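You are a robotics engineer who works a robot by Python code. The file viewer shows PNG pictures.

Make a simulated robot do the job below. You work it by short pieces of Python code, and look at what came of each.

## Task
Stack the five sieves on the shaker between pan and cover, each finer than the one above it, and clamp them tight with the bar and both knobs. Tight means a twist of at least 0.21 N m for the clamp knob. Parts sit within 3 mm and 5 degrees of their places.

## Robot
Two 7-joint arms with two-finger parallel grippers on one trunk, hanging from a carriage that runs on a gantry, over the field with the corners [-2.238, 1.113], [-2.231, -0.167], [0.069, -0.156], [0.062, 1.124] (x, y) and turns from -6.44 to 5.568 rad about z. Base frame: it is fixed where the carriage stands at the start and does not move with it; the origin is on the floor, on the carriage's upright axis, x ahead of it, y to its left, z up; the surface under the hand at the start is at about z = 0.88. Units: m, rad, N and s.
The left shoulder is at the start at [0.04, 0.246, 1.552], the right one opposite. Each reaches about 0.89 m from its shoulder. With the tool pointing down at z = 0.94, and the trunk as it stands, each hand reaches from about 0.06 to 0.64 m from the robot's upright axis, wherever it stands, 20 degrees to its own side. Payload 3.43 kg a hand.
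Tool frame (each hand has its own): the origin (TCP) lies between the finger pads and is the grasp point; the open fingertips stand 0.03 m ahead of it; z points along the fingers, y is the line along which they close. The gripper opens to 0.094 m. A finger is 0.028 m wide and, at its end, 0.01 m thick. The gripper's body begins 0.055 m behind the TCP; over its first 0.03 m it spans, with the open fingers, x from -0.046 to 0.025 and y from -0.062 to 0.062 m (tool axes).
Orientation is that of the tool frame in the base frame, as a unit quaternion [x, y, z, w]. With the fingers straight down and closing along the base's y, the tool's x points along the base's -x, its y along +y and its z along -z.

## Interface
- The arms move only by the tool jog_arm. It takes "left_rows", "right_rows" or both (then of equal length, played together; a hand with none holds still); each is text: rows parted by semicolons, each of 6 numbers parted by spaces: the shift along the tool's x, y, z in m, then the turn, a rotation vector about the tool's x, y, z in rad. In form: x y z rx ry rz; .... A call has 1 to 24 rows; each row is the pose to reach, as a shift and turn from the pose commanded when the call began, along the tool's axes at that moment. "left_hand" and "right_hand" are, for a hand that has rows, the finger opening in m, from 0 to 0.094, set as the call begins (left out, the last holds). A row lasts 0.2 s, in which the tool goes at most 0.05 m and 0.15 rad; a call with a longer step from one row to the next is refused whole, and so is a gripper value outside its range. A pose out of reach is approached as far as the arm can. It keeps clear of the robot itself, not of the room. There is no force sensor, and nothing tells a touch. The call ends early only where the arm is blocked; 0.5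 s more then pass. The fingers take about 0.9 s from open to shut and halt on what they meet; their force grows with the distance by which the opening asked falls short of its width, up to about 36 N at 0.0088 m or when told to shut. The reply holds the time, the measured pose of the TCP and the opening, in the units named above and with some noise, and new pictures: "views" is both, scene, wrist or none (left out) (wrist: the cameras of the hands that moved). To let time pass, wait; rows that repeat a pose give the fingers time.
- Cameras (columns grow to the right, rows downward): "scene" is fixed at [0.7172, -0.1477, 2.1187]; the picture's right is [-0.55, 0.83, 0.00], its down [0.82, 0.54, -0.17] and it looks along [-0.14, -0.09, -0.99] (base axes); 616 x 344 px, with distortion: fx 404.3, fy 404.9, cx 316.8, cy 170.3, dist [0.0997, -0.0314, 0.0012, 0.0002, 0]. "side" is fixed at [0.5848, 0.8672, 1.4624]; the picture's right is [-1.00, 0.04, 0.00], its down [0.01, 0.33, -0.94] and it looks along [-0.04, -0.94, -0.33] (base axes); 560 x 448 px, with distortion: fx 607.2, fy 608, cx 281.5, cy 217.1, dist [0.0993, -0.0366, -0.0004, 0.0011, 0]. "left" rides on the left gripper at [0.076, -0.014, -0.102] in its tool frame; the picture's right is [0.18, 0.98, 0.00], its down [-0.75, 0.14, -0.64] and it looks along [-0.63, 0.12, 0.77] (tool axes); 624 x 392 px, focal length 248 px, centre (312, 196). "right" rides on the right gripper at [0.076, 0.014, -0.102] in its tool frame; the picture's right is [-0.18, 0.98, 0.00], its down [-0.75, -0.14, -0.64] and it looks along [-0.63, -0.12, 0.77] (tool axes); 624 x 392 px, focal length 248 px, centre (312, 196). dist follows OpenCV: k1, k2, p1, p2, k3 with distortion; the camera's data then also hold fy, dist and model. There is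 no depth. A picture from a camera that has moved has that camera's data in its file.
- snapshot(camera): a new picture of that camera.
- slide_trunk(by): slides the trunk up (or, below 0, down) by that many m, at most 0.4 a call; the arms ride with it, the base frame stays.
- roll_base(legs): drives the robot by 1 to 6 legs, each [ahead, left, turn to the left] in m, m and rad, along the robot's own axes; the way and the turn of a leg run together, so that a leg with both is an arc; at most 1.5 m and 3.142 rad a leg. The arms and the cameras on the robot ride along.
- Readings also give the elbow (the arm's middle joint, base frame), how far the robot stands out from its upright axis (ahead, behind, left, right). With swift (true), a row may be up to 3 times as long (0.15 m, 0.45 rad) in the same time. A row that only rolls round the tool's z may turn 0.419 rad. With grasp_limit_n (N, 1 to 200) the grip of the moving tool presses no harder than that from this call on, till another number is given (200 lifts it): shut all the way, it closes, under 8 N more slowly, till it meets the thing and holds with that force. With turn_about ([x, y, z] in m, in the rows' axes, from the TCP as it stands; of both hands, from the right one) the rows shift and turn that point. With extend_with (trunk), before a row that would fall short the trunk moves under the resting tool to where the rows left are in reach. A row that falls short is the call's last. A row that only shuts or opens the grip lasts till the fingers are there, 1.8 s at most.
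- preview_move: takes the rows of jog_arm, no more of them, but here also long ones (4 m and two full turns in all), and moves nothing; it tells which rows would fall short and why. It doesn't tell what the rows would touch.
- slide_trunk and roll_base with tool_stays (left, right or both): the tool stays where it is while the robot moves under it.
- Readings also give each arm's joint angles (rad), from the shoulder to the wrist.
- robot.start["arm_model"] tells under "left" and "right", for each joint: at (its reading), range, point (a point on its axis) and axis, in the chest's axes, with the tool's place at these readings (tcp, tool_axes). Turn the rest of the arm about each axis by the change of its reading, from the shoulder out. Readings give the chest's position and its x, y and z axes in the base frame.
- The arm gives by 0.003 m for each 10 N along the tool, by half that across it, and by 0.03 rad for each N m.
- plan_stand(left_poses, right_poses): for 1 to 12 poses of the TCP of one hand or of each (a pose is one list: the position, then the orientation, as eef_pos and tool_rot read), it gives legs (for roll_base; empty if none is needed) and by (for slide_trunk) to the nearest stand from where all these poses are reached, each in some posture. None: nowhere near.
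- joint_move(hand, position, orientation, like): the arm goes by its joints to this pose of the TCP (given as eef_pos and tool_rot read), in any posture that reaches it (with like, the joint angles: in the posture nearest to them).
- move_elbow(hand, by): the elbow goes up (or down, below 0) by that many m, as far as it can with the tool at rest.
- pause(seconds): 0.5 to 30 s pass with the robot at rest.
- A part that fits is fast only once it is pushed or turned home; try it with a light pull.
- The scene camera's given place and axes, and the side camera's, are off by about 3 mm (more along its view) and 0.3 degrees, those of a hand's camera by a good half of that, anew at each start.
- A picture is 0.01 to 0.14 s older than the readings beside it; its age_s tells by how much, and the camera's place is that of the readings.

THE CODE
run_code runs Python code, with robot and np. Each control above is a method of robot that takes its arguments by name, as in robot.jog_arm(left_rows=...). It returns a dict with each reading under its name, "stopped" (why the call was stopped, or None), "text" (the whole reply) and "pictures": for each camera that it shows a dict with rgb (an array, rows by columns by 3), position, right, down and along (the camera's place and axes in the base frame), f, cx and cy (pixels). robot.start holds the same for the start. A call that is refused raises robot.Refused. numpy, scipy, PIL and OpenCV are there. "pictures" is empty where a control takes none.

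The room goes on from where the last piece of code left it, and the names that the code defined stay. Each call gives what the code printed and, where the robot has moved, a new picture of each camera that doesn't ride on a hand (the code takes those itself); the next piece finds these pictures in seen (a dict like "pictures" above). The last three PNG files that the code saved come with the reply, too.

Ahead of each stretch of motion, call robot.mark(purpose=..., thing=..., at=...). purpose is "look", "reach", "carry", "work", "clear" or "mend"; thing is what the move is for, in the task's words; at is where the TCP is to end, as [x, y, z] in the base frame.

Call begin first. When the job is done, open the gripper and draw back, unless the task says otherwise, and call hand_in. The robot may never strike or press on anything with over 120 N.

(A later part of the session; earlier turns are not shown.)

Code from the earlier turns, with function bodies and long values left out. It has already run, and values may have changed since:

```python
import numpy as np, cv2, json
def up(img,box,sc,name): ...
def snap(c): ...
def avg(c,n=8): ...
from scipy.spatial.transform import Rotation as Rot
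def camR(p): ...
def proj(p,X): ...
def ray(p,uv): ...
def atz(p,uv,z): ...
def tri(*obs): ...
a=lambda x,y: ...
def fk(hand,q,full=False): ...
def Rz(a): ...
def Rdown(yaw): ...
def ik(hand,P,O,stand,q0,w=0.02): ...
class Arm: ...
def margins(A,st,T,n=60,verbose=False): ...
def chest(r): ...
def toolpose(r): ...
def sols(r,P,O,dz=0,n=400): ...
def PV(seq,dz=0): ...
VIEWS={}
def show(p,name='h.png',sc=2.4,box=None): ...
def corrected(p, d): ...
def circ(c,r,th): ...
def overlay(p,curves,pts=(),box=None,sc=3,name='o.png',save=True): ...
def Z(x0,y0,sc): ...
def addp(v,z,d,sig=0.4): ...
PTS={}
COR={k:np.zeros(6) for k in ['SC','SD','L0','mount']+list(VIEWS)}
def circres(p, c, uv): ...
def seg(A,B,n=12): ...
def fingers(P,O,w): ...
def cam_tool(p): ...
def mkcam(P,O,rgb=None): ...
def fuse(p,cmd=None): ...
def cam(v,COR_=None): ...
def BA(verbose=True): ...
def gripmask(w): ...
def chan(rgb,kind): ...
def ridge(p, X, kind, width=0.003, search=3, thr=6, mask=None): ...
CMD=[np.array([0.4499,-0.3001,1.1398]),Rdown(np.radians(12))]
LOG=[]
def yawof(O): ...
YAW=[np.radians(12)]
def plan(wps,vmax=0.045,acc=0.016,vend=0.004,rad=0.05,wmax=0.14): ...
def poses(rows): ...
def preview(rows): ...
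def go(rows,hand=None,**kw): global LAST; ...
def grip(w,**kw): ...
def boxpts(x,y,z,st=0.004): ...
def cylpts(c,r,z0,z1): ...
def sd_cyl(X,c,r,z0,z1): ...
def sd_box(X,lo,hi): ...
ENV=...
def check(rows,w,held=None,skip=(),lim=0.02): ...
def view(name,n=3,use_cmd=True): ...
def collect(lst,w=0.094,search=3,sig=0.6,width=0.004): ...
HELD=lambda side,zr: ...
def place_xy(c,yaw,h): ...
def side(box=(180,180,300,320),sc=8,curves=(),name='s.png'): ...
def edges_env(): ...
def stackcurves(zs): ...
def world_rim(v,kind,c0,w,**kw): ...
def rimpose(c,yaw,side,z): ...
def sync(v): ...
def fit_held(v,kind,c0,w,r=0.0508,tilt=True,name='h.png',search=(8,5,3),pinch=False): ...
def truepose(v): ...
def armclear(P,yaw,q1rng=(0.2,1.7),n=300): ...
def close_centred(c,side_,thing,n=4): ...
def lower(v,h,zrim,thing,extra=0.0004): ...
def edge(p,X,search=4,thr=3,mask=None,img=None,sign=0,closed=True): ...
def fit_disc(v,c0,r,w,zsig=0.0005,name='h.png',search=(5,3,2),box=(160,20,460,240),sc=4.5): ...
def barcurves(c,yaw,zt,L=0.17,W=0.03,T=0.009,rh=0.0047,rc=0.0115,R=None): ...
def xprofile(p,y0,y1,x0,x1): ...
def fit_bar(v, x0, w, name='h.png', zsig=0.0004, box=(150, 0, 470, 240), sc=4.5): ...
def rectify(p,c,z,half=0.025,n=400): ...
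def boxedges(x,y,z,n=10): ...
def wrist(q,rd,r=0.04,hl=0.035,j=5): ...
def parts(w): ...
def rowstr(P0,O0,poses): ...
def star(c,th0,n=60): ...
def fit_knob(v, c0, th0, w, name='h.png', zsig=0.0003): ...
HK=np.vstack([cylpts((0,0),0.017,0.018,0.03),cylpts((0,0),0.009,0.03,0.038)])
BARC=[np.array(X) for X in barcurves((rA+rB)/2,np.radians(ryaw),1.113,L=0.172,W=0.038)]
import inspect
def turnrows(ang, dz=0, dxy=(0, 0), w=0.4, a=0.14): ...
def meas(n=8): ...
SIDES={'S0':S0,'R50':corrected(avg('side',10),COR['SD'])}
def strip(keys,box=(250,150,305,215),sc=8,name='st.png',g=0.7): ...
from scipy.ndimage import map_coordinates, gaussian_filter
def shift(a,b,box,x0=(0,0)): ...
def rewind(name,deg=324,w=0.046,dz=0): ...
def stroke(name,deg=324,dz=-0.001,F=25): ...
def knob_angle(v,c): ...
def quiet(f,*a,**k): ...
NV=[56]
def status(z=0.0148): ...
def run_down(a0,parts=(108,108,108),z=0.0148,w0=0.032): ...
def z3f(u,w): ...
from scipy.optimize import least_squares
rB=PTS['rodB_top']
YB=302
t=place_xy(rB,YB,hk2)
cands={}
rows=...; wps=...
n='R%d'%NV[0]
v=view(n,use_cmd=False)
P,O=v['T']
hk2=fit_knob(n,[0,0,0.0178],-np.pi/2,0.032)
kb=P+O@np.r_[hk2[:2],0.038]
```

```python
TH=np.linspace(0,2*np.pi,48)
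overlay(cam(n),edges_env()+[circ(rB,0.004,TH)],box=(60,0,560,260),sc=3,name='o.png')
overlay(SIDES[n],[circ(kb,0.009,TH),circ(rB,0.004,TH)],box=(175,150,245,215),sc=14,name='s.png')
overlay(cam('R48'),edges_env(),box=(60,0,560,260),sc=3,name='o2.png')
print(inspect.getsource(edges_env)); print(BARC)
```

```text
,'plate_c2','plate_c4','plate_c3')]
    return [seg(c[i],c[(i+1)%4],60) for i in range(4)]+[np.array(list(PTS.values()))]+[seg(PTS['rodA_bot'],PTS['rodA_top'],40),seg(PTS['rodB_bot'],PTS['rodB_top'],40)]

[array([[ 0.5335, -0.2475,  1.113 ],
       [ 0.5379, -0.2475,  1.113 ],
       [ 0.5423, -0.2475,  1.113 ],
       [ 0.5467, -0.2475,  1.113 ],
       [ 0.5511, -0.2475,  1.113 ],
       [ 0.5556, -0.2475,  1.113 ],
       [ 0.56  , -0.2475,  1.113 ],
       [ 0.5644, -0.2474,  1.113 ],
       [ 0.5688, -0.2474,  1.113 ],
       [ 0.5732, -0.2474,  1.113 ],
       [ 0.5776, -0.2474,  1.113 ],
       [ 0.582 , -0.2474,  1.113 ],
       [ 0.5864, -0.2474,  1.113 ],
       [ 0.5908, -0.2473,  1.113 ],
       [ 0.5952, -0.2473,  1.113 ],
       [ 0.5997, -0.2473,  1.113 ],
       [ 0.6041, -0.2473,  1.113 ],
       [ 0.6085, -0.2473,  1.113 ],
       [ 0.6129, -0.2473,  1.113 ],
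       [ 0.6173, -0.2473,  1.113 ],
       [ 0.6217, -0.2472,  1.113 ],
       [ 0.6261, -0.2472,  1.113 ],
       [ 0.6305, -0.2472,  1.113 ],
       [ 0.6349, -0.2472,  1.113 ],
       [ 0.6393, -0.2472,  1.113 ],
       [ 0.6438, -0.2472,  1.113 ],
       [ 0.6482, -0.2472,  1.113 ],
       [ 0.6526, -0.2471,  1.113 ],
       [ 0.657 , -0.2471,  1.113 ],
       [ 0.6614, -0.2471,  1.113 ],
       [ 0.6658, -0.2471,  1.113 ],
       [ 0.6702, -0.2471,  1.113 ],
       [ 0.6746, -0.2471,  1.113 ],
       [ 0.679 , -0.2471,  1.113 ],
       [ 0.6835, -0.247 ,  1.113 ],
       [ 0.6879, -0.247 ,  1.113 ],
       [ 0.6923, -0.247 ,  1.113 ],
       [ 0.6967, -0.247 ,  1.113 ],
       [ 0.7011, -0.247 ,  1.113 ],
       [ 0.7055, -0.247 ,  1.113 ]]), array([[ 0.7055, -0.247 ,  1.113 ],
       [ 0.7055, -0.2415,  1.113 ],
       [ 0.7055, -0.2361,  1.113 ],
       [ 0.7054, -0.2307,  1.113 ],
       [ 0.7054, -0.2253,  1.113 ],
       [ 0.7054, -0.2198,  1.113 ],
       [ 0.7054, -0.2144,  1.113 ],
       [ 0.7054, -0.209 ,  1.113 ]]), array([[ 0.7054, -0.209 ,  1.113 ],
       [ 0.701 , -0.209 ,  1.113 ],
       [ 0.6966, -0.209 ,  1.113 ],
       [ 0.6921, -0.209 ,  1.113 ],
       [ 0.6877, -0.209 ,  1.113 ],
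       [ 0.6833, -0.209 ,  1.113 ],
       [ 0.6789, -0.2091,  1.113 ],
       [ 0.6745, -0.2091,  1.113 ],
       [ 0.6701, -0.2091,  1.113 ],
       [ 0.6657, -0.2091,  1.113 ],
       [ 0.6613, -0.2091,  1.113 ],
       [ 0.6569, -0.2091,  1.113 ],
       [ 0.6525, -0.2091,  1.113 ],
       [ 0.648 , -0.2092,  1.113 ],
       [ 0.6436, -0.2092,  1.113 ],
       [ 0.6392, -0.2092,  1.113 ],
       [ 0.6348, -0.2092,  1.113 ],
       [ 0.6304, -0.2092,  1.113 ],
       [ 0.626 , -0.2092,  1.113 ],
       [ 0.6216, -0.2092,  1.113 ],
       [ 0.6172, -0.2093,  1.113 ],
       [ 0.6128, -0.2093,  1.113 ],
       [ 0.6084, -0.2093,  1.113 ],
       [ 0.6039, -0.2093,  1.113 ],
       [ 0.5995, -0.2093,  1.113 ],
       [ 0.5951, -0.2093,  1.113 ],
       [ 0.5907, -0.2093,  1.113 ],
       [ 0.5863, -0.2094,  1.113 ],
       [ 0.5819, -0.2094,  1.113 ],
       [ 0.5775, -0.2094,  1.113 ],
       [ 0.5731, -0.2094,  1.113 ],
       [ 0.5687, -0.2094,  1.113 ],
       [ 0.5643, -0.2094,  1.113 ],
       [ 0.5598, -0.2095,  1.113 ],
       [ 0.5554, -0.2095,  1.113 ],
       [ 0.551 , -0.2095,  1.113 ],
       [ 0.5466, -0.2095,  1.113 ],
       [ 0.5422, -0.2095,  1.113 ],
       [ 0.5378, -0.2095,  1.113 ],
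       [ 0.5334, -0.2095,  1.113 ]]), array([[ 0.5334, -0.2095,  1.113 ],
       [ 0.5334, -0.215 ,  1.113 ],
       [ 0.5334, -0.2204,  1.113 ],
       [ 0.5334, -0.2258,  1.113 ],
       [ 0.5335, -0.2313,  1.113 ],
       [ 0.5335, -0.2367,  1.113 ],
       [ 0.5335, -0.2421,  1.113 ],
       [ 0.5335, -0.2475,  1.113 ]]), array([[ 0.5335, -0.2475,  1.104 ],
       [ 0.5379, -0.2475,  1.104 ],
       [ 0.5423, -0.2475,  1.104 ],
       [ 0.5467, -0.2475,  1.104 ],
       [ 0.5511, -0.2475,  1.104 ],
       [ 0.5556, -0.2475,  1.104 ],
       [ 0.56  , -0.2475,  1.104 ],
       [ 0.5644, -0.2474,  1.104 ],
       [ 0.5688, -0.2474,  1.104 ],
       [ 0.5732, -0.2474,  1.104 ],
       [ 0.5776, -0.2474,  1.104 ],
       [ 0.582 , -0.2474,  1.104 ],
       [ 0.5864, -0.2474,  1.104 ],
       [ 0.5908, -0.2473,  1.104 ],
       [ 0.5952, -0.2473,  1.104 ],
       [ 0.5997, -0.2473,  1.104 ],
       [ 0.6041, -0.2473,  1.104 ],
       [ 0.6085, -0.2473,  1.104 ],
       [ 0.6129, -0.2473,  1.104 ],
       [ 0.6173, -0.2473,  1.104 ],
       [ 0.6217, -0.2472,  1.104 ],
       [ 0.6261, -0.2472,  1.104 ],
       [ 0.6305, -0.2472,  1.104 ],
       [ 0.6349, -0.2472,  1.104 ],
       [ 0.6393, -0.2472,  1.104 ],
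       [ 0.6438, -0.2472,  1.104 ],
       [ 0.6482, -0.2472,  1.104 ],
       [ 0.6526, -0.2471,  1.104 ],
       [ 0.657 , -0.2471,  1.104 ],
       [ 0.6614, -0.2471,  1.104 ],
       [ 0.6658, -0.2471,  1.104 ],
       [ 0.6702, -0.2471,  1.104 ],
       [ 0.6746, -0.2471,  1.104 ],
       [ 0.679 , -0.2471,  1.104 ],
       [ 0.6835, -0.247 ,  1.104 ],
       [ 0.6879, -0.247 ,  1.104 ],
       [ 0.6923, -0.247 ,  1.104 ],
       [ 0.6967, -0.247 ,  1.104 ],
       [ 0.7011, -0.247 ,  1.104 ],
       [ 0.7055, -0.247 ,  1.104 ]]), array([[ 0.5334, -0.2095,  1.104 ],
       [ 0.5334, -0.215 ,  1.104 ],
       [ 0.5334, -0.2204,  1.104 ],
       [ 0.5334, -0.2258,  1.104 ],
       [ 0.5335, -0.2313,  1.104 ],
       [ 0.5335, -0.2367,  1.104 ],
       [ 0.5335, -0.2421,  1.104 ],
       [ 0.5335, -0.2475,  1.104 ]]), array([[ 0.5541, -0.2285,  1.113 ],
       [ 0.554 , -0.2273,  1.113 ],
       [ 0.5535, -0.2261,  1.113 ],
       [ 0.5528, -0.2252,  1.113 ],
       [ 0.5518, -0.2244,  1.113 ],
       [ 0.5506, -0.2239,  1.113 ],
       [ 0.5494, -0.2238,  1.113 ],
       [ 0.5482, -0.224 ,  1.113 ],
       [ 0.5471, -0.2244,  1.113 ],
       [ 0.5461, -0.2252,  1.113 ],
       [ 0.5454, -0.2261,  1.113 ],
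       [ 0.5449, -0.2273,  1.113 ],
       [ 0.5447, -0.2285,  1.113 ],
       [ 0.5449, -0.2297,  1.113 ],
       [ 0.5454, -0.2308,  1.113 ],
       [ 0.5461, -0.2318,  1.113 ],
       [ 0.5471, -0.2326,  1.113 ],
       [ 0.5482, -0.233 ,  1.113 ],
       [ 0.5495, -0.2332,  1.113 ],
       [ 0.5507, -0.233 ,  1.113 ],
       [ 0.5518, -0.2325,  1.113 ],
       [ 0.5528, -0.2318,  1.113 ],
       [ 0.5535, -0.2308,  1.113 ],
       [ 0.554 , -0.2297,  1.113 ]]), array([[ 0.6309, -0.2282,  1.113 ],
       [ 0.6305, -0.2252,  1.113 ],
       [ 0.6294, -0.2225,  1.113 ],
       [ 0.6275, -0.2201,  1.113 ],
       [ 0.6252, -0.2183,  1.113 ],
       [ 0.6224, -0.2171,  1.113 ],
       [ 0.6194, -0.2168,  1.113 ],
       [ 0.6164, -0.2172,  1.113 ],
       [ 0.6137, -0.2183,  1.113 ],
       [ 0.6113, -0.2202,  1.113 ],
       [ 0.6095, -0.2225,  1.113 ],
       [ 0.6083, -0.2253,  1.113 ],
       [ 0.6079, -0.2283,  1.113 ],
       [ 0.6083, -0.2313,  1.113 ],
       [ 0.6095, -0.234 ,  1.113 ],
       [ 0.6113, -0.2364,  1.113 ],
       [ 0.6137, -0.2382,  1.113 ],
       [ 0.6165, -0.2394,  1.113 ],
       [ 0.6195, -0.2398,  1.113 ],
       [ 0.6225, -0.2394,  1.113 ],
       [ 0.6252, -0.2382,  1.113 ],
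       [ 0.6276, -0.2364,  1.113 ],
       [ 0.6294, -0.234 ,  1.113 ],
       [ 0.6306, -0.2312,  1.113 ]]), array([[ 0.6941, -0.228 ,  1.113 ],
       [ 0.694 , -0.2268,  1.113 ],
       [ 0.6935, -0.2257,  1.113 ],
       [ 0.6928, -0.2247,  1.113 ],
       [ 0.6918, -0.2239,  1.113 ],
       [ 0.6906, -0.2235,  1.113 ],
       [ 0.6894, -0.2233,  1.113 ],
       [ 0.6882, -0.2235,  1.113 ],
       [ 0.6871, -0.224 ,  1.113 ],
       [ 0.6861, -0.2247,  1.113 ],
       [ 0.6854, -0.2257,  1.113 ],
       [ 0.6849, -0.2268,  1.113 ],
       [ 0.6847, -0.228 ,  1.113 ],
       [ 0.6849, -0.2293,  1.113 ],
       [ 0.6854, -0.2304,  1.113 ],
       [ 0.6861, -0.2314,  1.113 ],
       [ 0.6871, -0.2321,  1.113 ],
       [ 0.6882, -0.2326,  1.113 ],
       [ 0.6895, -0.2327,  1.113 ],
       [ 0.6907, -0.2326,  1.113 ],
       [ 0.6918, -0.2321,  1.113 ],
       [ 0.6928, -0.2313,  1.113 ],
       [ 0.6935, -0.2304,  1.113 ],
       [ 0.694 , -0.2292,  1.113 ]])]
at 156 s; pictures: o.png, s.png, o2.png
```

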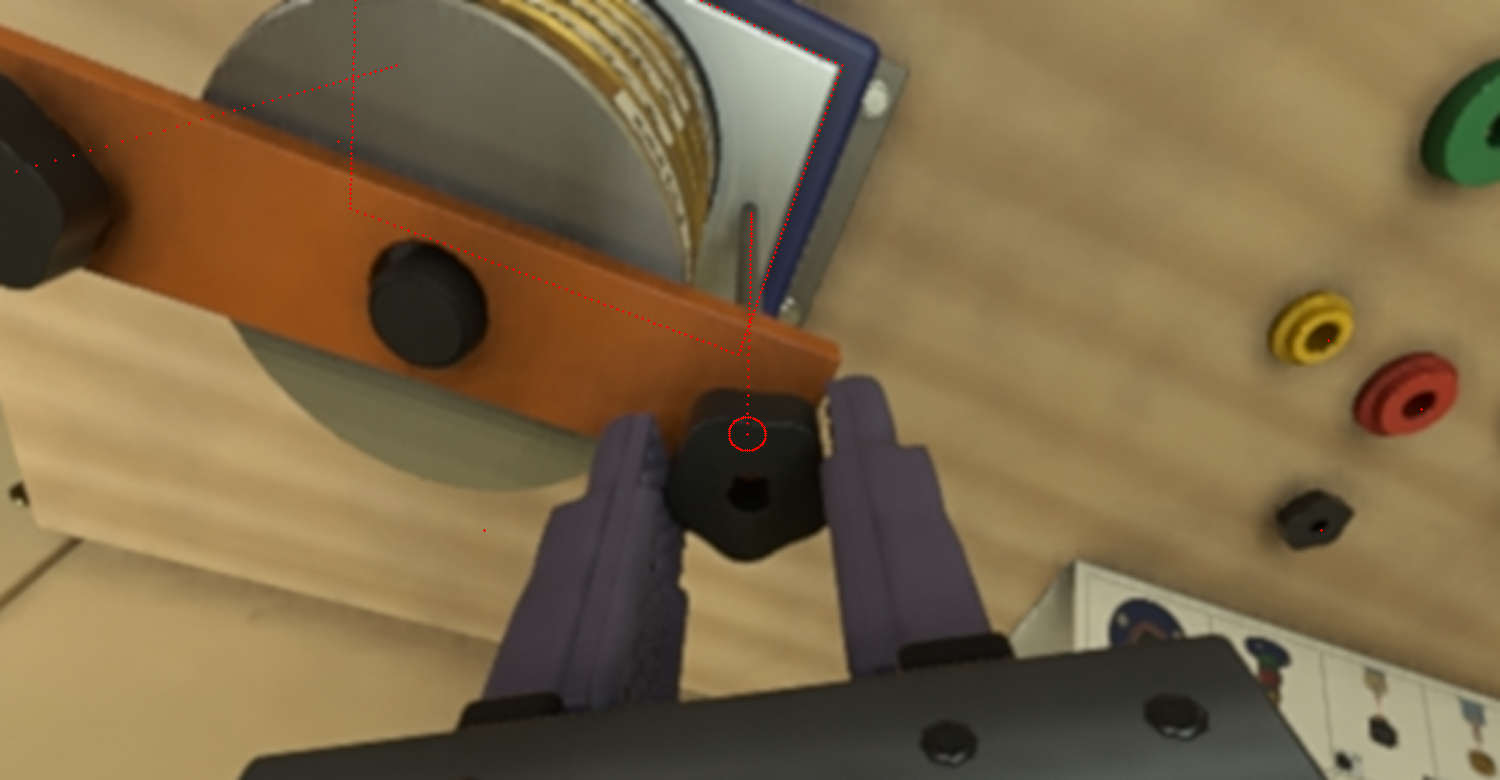

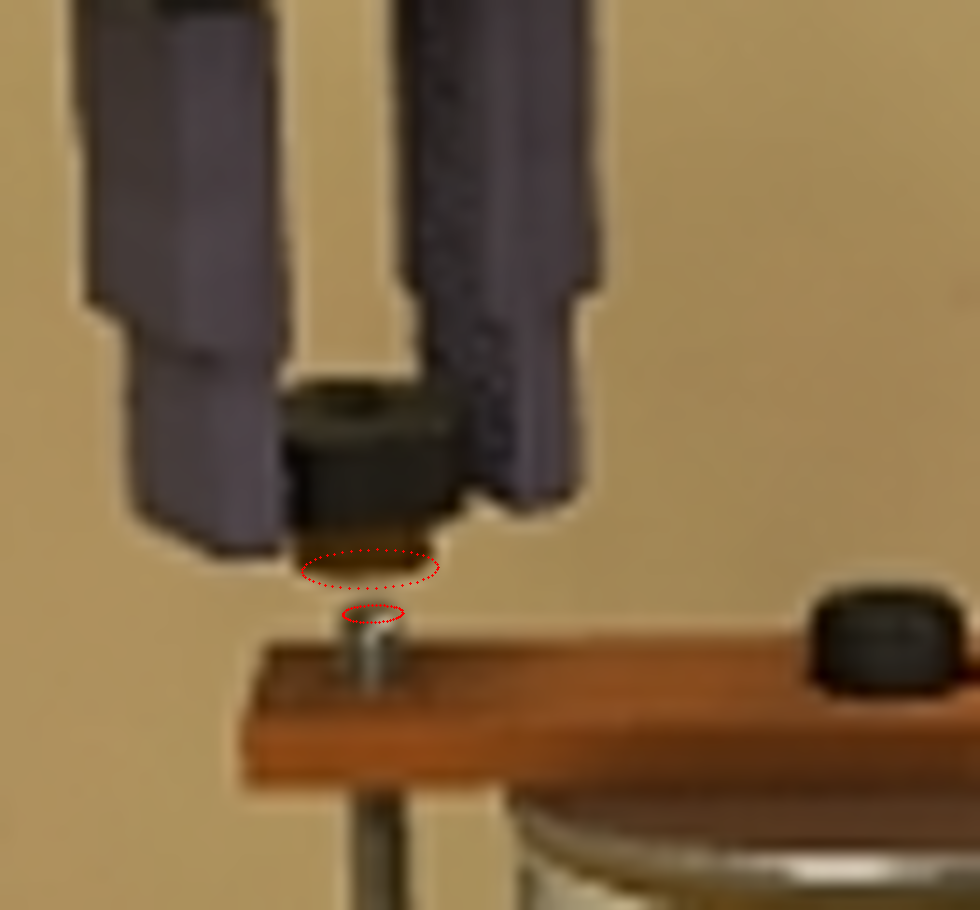

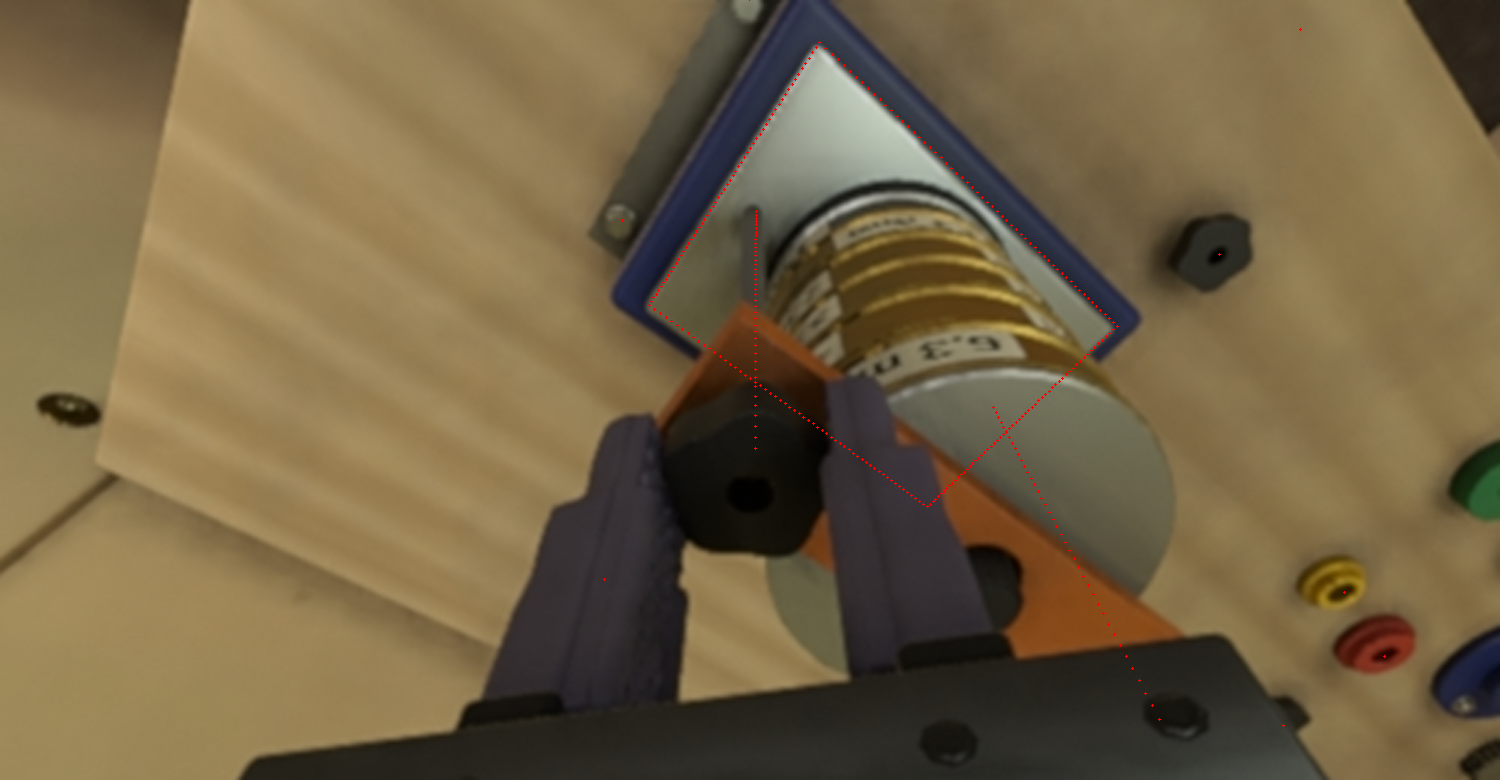

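```python
def z3(u,w): return (60+(u+0.5)/3-0.5,(w+0.5)/3-0.5)
def g(p,gam=0.6): q=dict(p); q['rgb']=(255*(p['rgb']/255.)**gam).astype(np.uint8); return q
overlay(g(cam('R65')),BARC+edges_env(),box=(160,0,380,170),sc=6,name='o.png')
overlay(g(cam('R50')),BARC+edges_env(),box=(90,30,380,240),sc=5,name='o2.png')
overlay(g(cam('R49')),BARC+edges_env(),box=(240,0,500,190),sc=5,name='o3.png')
```

```text
at 156 s; pictures: o.png, o2.png, o3.png
```

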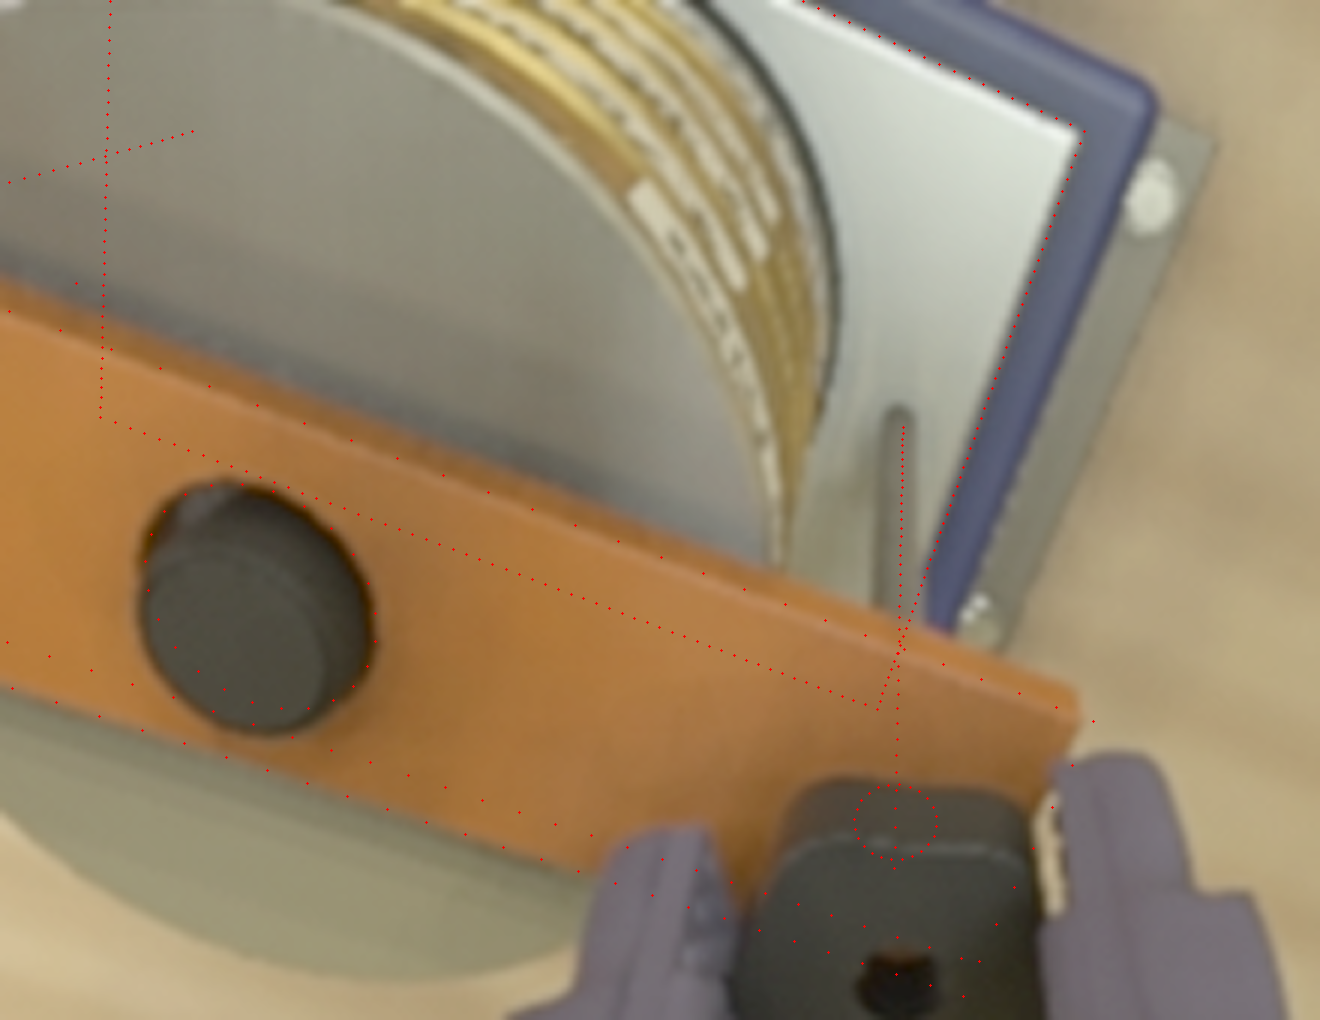

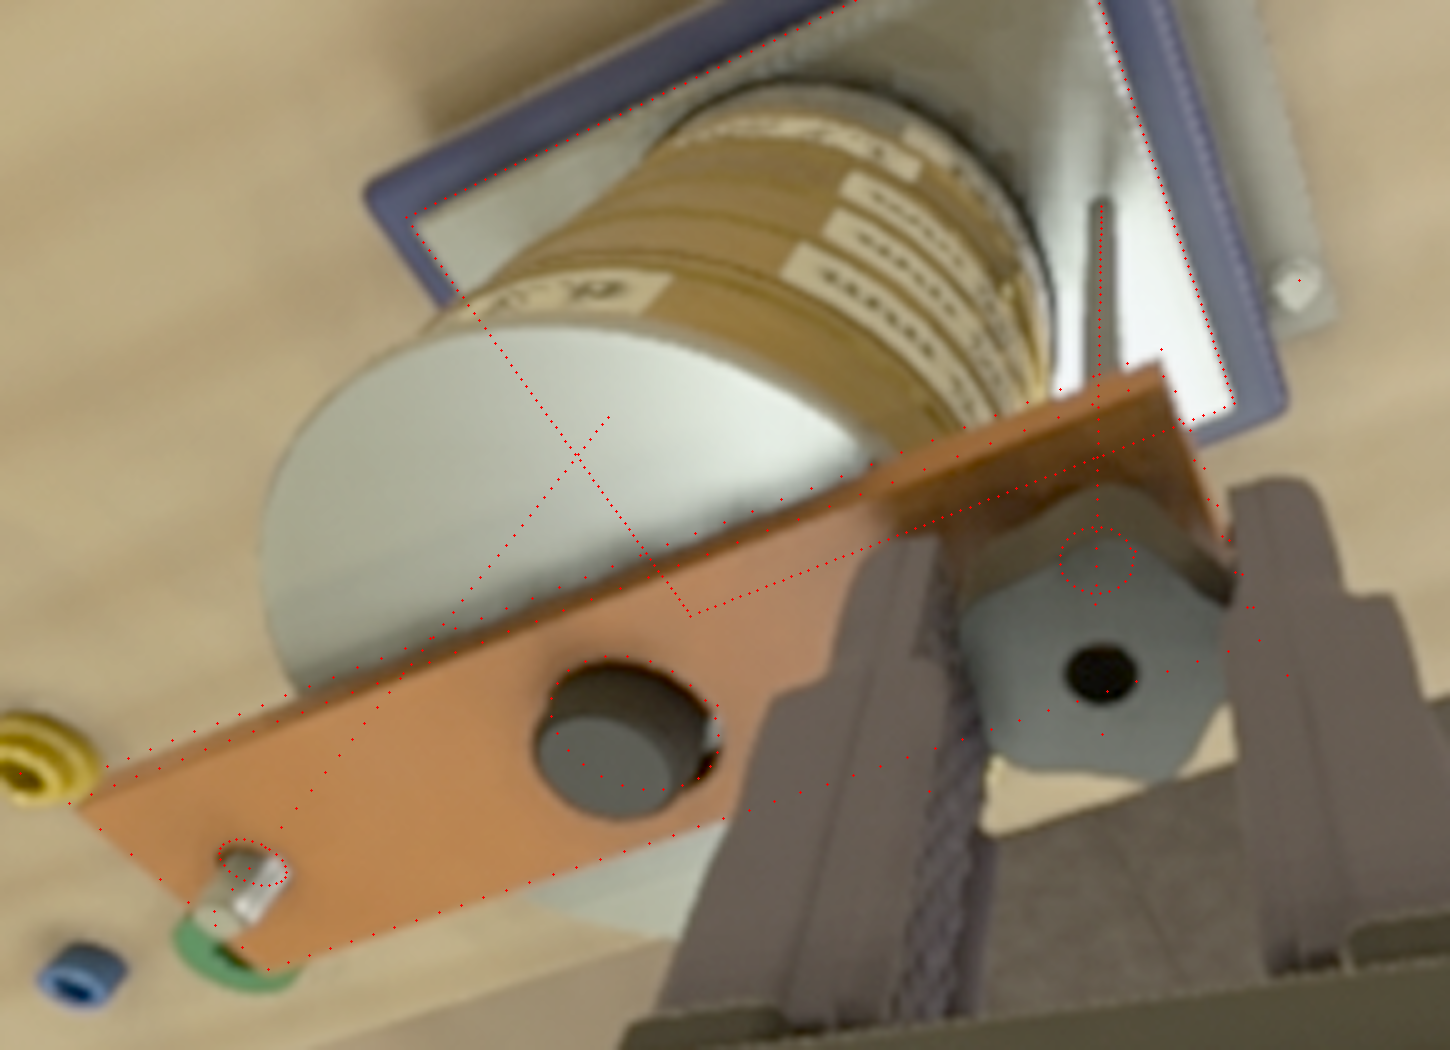

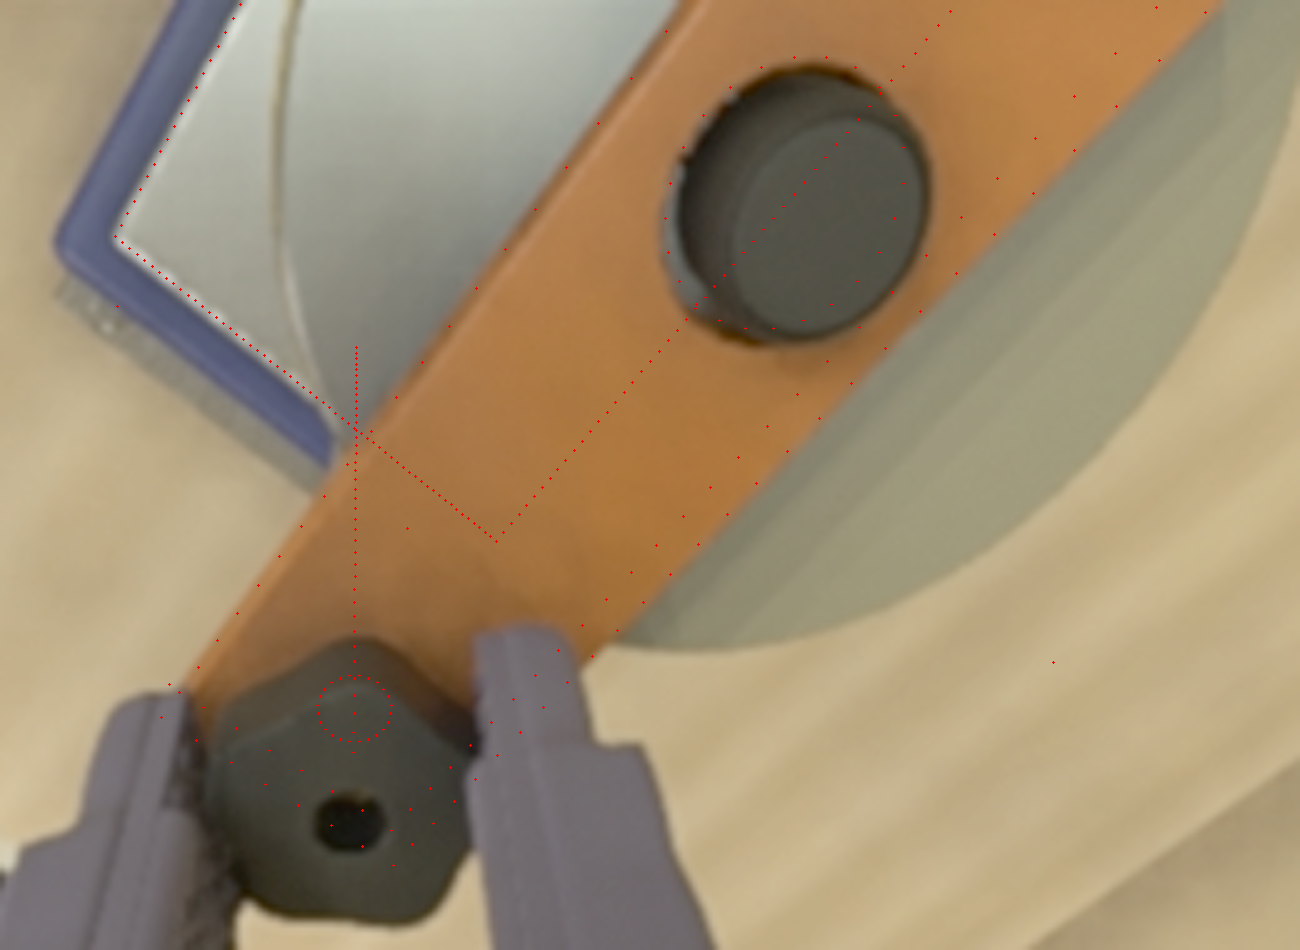

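```python
c=CMD[0].copy(); y0=YAW[0]
rows=np.array([[c[0]-0.0004,c[1]-0.0014,c[2]-0.002,y0],[c[0]-0.0007,c[1]-0.0023,c[2]-0.0045,y0]])
r=go(rows)
NV[0]+=1; n='R%d'%NV[0]; v=view(n,use_cmd=False); P,O=v['T']; print(n,P); SIDES[n]=corrected(avg('side',10),COR['SD'])
kb=P+O@np.r_[0.0002,-0.0002,0.038]; print('knob bottom',kb,'rod',rB,'off',(kb-rB)*1000)
overlay(g(cam(n)),BARC+edges_env(),box=(160,0,380,170),sc=6,name='o.png')
overlay(SIDES[n],[circ(kb,0.009,TH),circ(rB,0.004,TH)],box=(175,150,245,215),sc=14,name='s.png')
```

```text
t 156.5 n 2 pos [ 0.6891 -0.2315  1.1651] err mm [ 0.1 -1.1  0.6] mrad [ 0.   0.  -5.4] w 0.0321 q [1.223, 1.719, -1.433, 1.724, -1.36, 0.017, -2.876] stopped None
R66 [ 0.6885 -0.2309  1.1649]
knob bottom [ 0.6883 -0.2309  1.1269] rod [ 0.6894 -0.228   1.1239] off [-1.1446 -2.9183  3.0235]
at 157 s; pictures: scene, side, o.png, s.png
```

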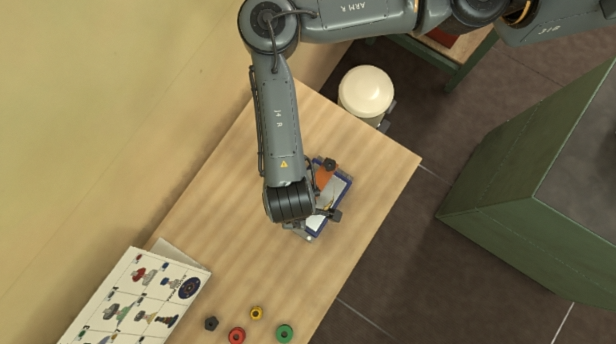

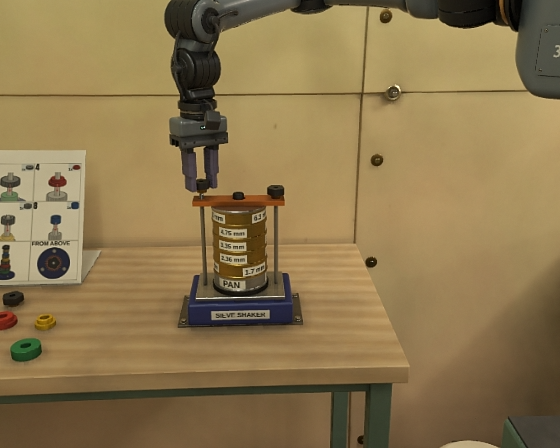

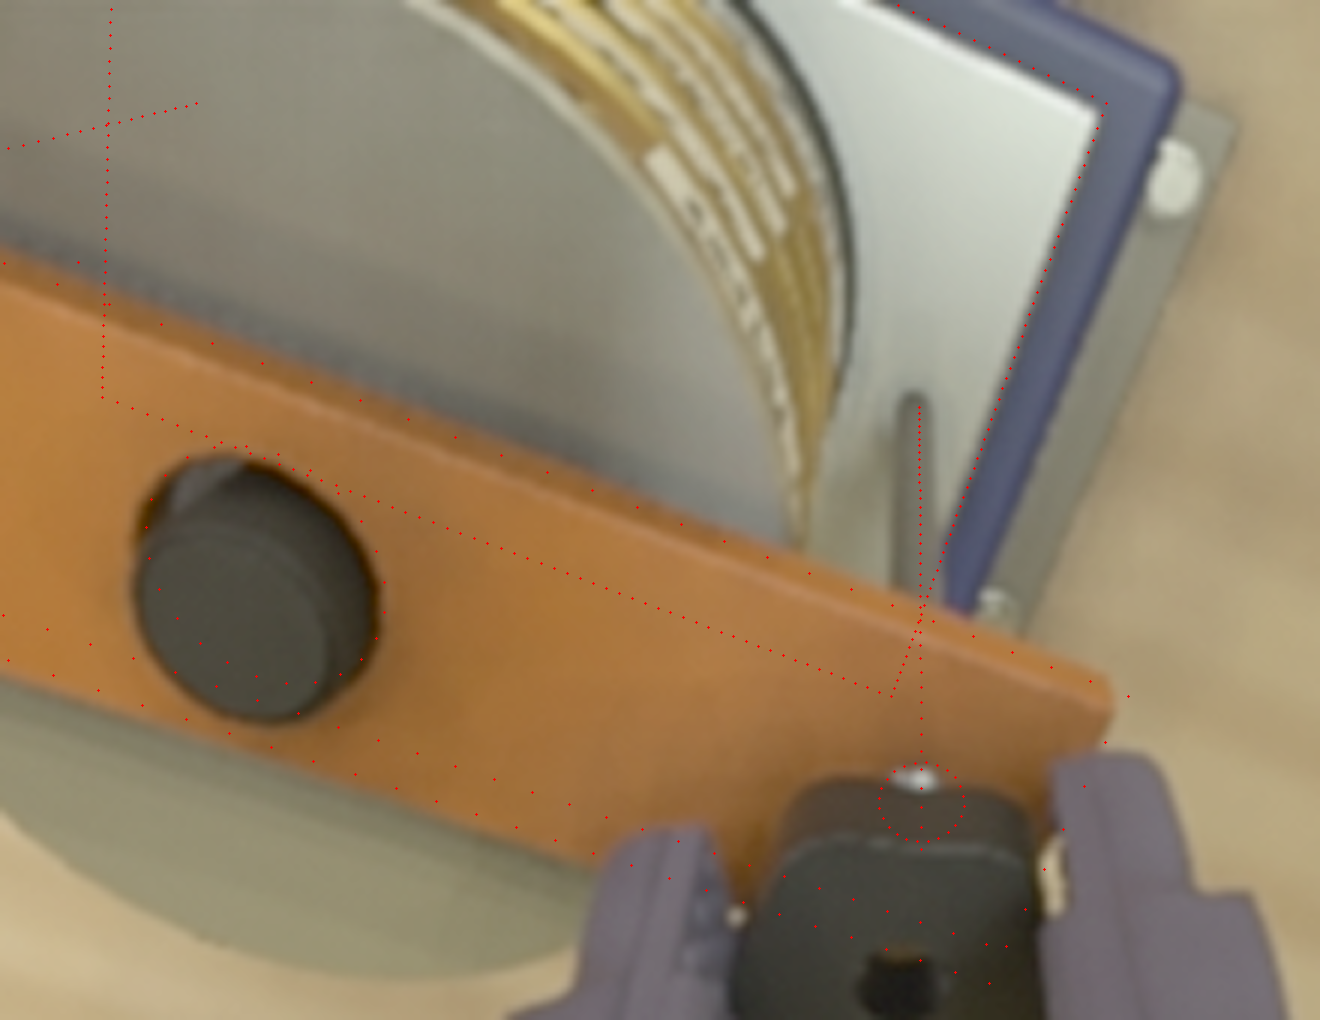

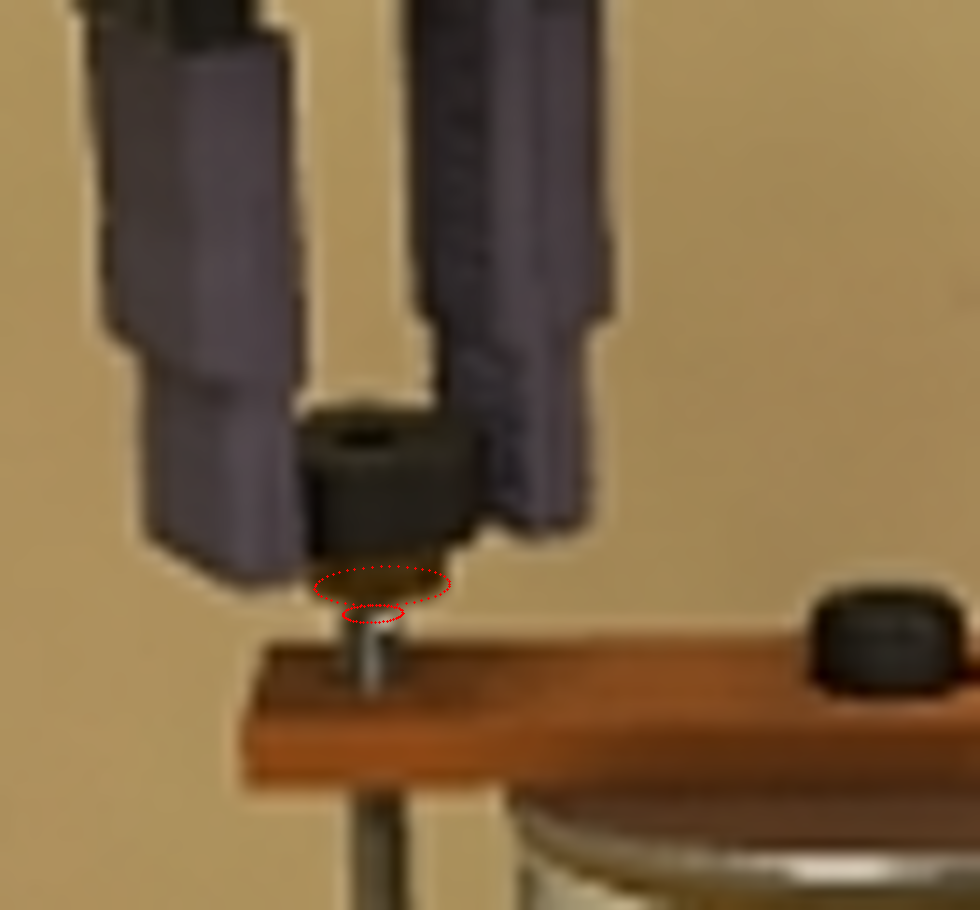

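```python
def zz(box,sc): return lambda u,w:np.array([box[0]+(u+.5)/sc-.5,box[1]+(w+.5)/sc-.5])
zh=zz((160,0),6); zs=zz((175,150),14)
def holepix(k,u0,v0):
    im=gaussian_filter(SIDES[k]['rgb'].astype(float).mean(2),0.3); yy,xx=np.mgrid[int(round(v0))-1:int(round(v0))+2,int(round(u0))-3:int(round(u0))+4]; a=im[yy,xx]
    f=lambda x:(x[3]-x[2]*np.exp(-((xx-x[0])/2.0)**2-((yy-x[1])/0.75)**2)-a).ravel()
    return least_squares(f,[u0,v0,30,40],loss='soft_l1',f_scale=4).x[:2]
for k,z,v0 in(('R52',1.1377,185),('R54',1.1366,185.6),('R56',1.1354,186.1),('R60',1.1343,186.7)):
    print(k,holepix(k,275.5,v0),proj(SIDES[k],np.array([[0.5495,-0.2284,z]]))[0])
corner=np.array([0.7054,-0.209,1.1135])
for k,cu,pu,ru,hs in(('R65',(1080,722),(1078,134),(896,600),(352,398)),('R66',(1114,712),(1098,114),(914,580),(366,437))):
    P,O=VIEWS[k]['T']; hp=holepix(k,*zs(*hs)); print(k,'hole px',hp,zs(*hs))
    def f(x):
        C=dict(COR); C[k]=x; p=cam(k,C); O2=Rot.from_rotvec(x[3:]).as_matrix()@O
        e=[(proj(p,corner[None])[0]-zh(*cu))/0.9,(proj(p,PTS['plate_c2'][None])[0]-zh(*pu))/0.7 if np.linalg.norm(proj(p,PTS['plate_c2'][None])[0]-zh(*pu))<10 else (proj(p,PTS['plate_c1'][None])[0]-zh(*pu))/0.7]
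        rod=proj(p,seg(PTS['rodB_bot'],rB,50)); u=zh(*ru); e.append([(np.interp(u[1],rod[:,1],rod[:,0])-u[0])/0.4])
        K=P+x[:3]+O2@np.r_[0.0002,-0.0002,0.0178]; e.append((proj(SIDES[k],K[None])[0]-hp)/0.25); e+= [x[:3]/0.0015,x[3:]/0.002]; return np.concatenate(e)
    s=least_squares(f,np.zeros(6),x_scale=1e-3); x=s.x; print(x*1000,s.fun.round(1)); kb=P+x[:3]+Rot.from_rotvec(x[3:]).as_matrix()@O@np.r_[0.0002,-0.0002,0.038]; print('off',(kb-rB)*1000)
```

```text
R52 [275.7148 184.7816] [275.3158 185.5524]
R54 [275.8527 185.4564] [275.3164 186.1122]
R56 [275.6991 186.0441] [275.3172 186.7224]
R60 [275.6109 186.6739] [275.3179 187.2814]
R65 hole px [200.3752 178.45  ] [199.6786 177.9643]
[ 0.2079  0.9788  2.6251  0.0411 -0.3968 -0.1118] [ 1.1 -0.3  0.2  0.2 -0.1 -0.6  0.6  0.1  0.7  1.8  0.  -0.2 -0.1]
off [0.2418 3.1669 9.511 ]
R66 hole px [200.8684 180.6957] [200.6786 180.75  ]
[0.4672 1.8849 1.0568 0.2739 0.3815 0.0331] [ 0.3 -0.5  0.3 -0.1 -0.5  0.5  0.4  0.3  1.3  0.7  0.1  0.2  0. ]
off [-0.6919 -1.0229  4.0805]
at 157 s; pictures: none, as the robot has not moved
```

```python
c=CMD[0].copy(); y0=YAW[0]
rows=np.array([[c[0]+0.0002,c[1]+0.0005,c[2]-d,y0] for d in(0.0025,0.0055,0.0085)])
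r=go(rows)
NV[0]+=1; n='R%d'%NV[0]; v=view(n,use_cmd=False); P,O=v['T']; print(n,P); SIDES[n]=corrected(avg('side',10),COR['SD'])
kb=P+O@np.r_[0.0002,-0.0002,0.038]; print('knob bottom',kb,'rod',rB,'off',(kb-rB)*1000)
hk=fit_knob(n,[0,0,0.0178],-np.pi/2,0.032)
overlay(g(cam(n)),BARC+edges_env(),box=(160,0,380,170),sc=6,name='o.png')
overlay(SIDES[n],[circ(kb,0.009,TH),circ(rB,0.004,TH)],box=(175,150,245,215),sc=14,name='s.png')
print(holepix(n,201,185), proj(SIDES[n],np.array([[rB[0],rB[1],1.1395]]))[0]+[0.4,-0.65])
```

```text
t 157.4 n 3 pos [ 0.6883 -0.2319  1.1631] err mm [-0.9 -2.   7.1] mrad [ 1.9  3.5 -2.7] w 0.0321 q [1.216, 1.719, -1.438, 1.721, -1.347, 0.023, -2.88] stopped None
R67 [ 0.6883 -0.2318  1.1628]
knob bottom [ 0.6879 -0.2316  1.1248] rod [ 0.6894 -0.228   1.1239] off [-1.5453 -3.6501  0.8966]
knob hole in tool [-0.     -0.0005  0.0178  0.0037] 36
[196.8417 185.4493] [201.192 184.756]
at 157 s; pictures: scene, side, h.png, o.png, s.png
```

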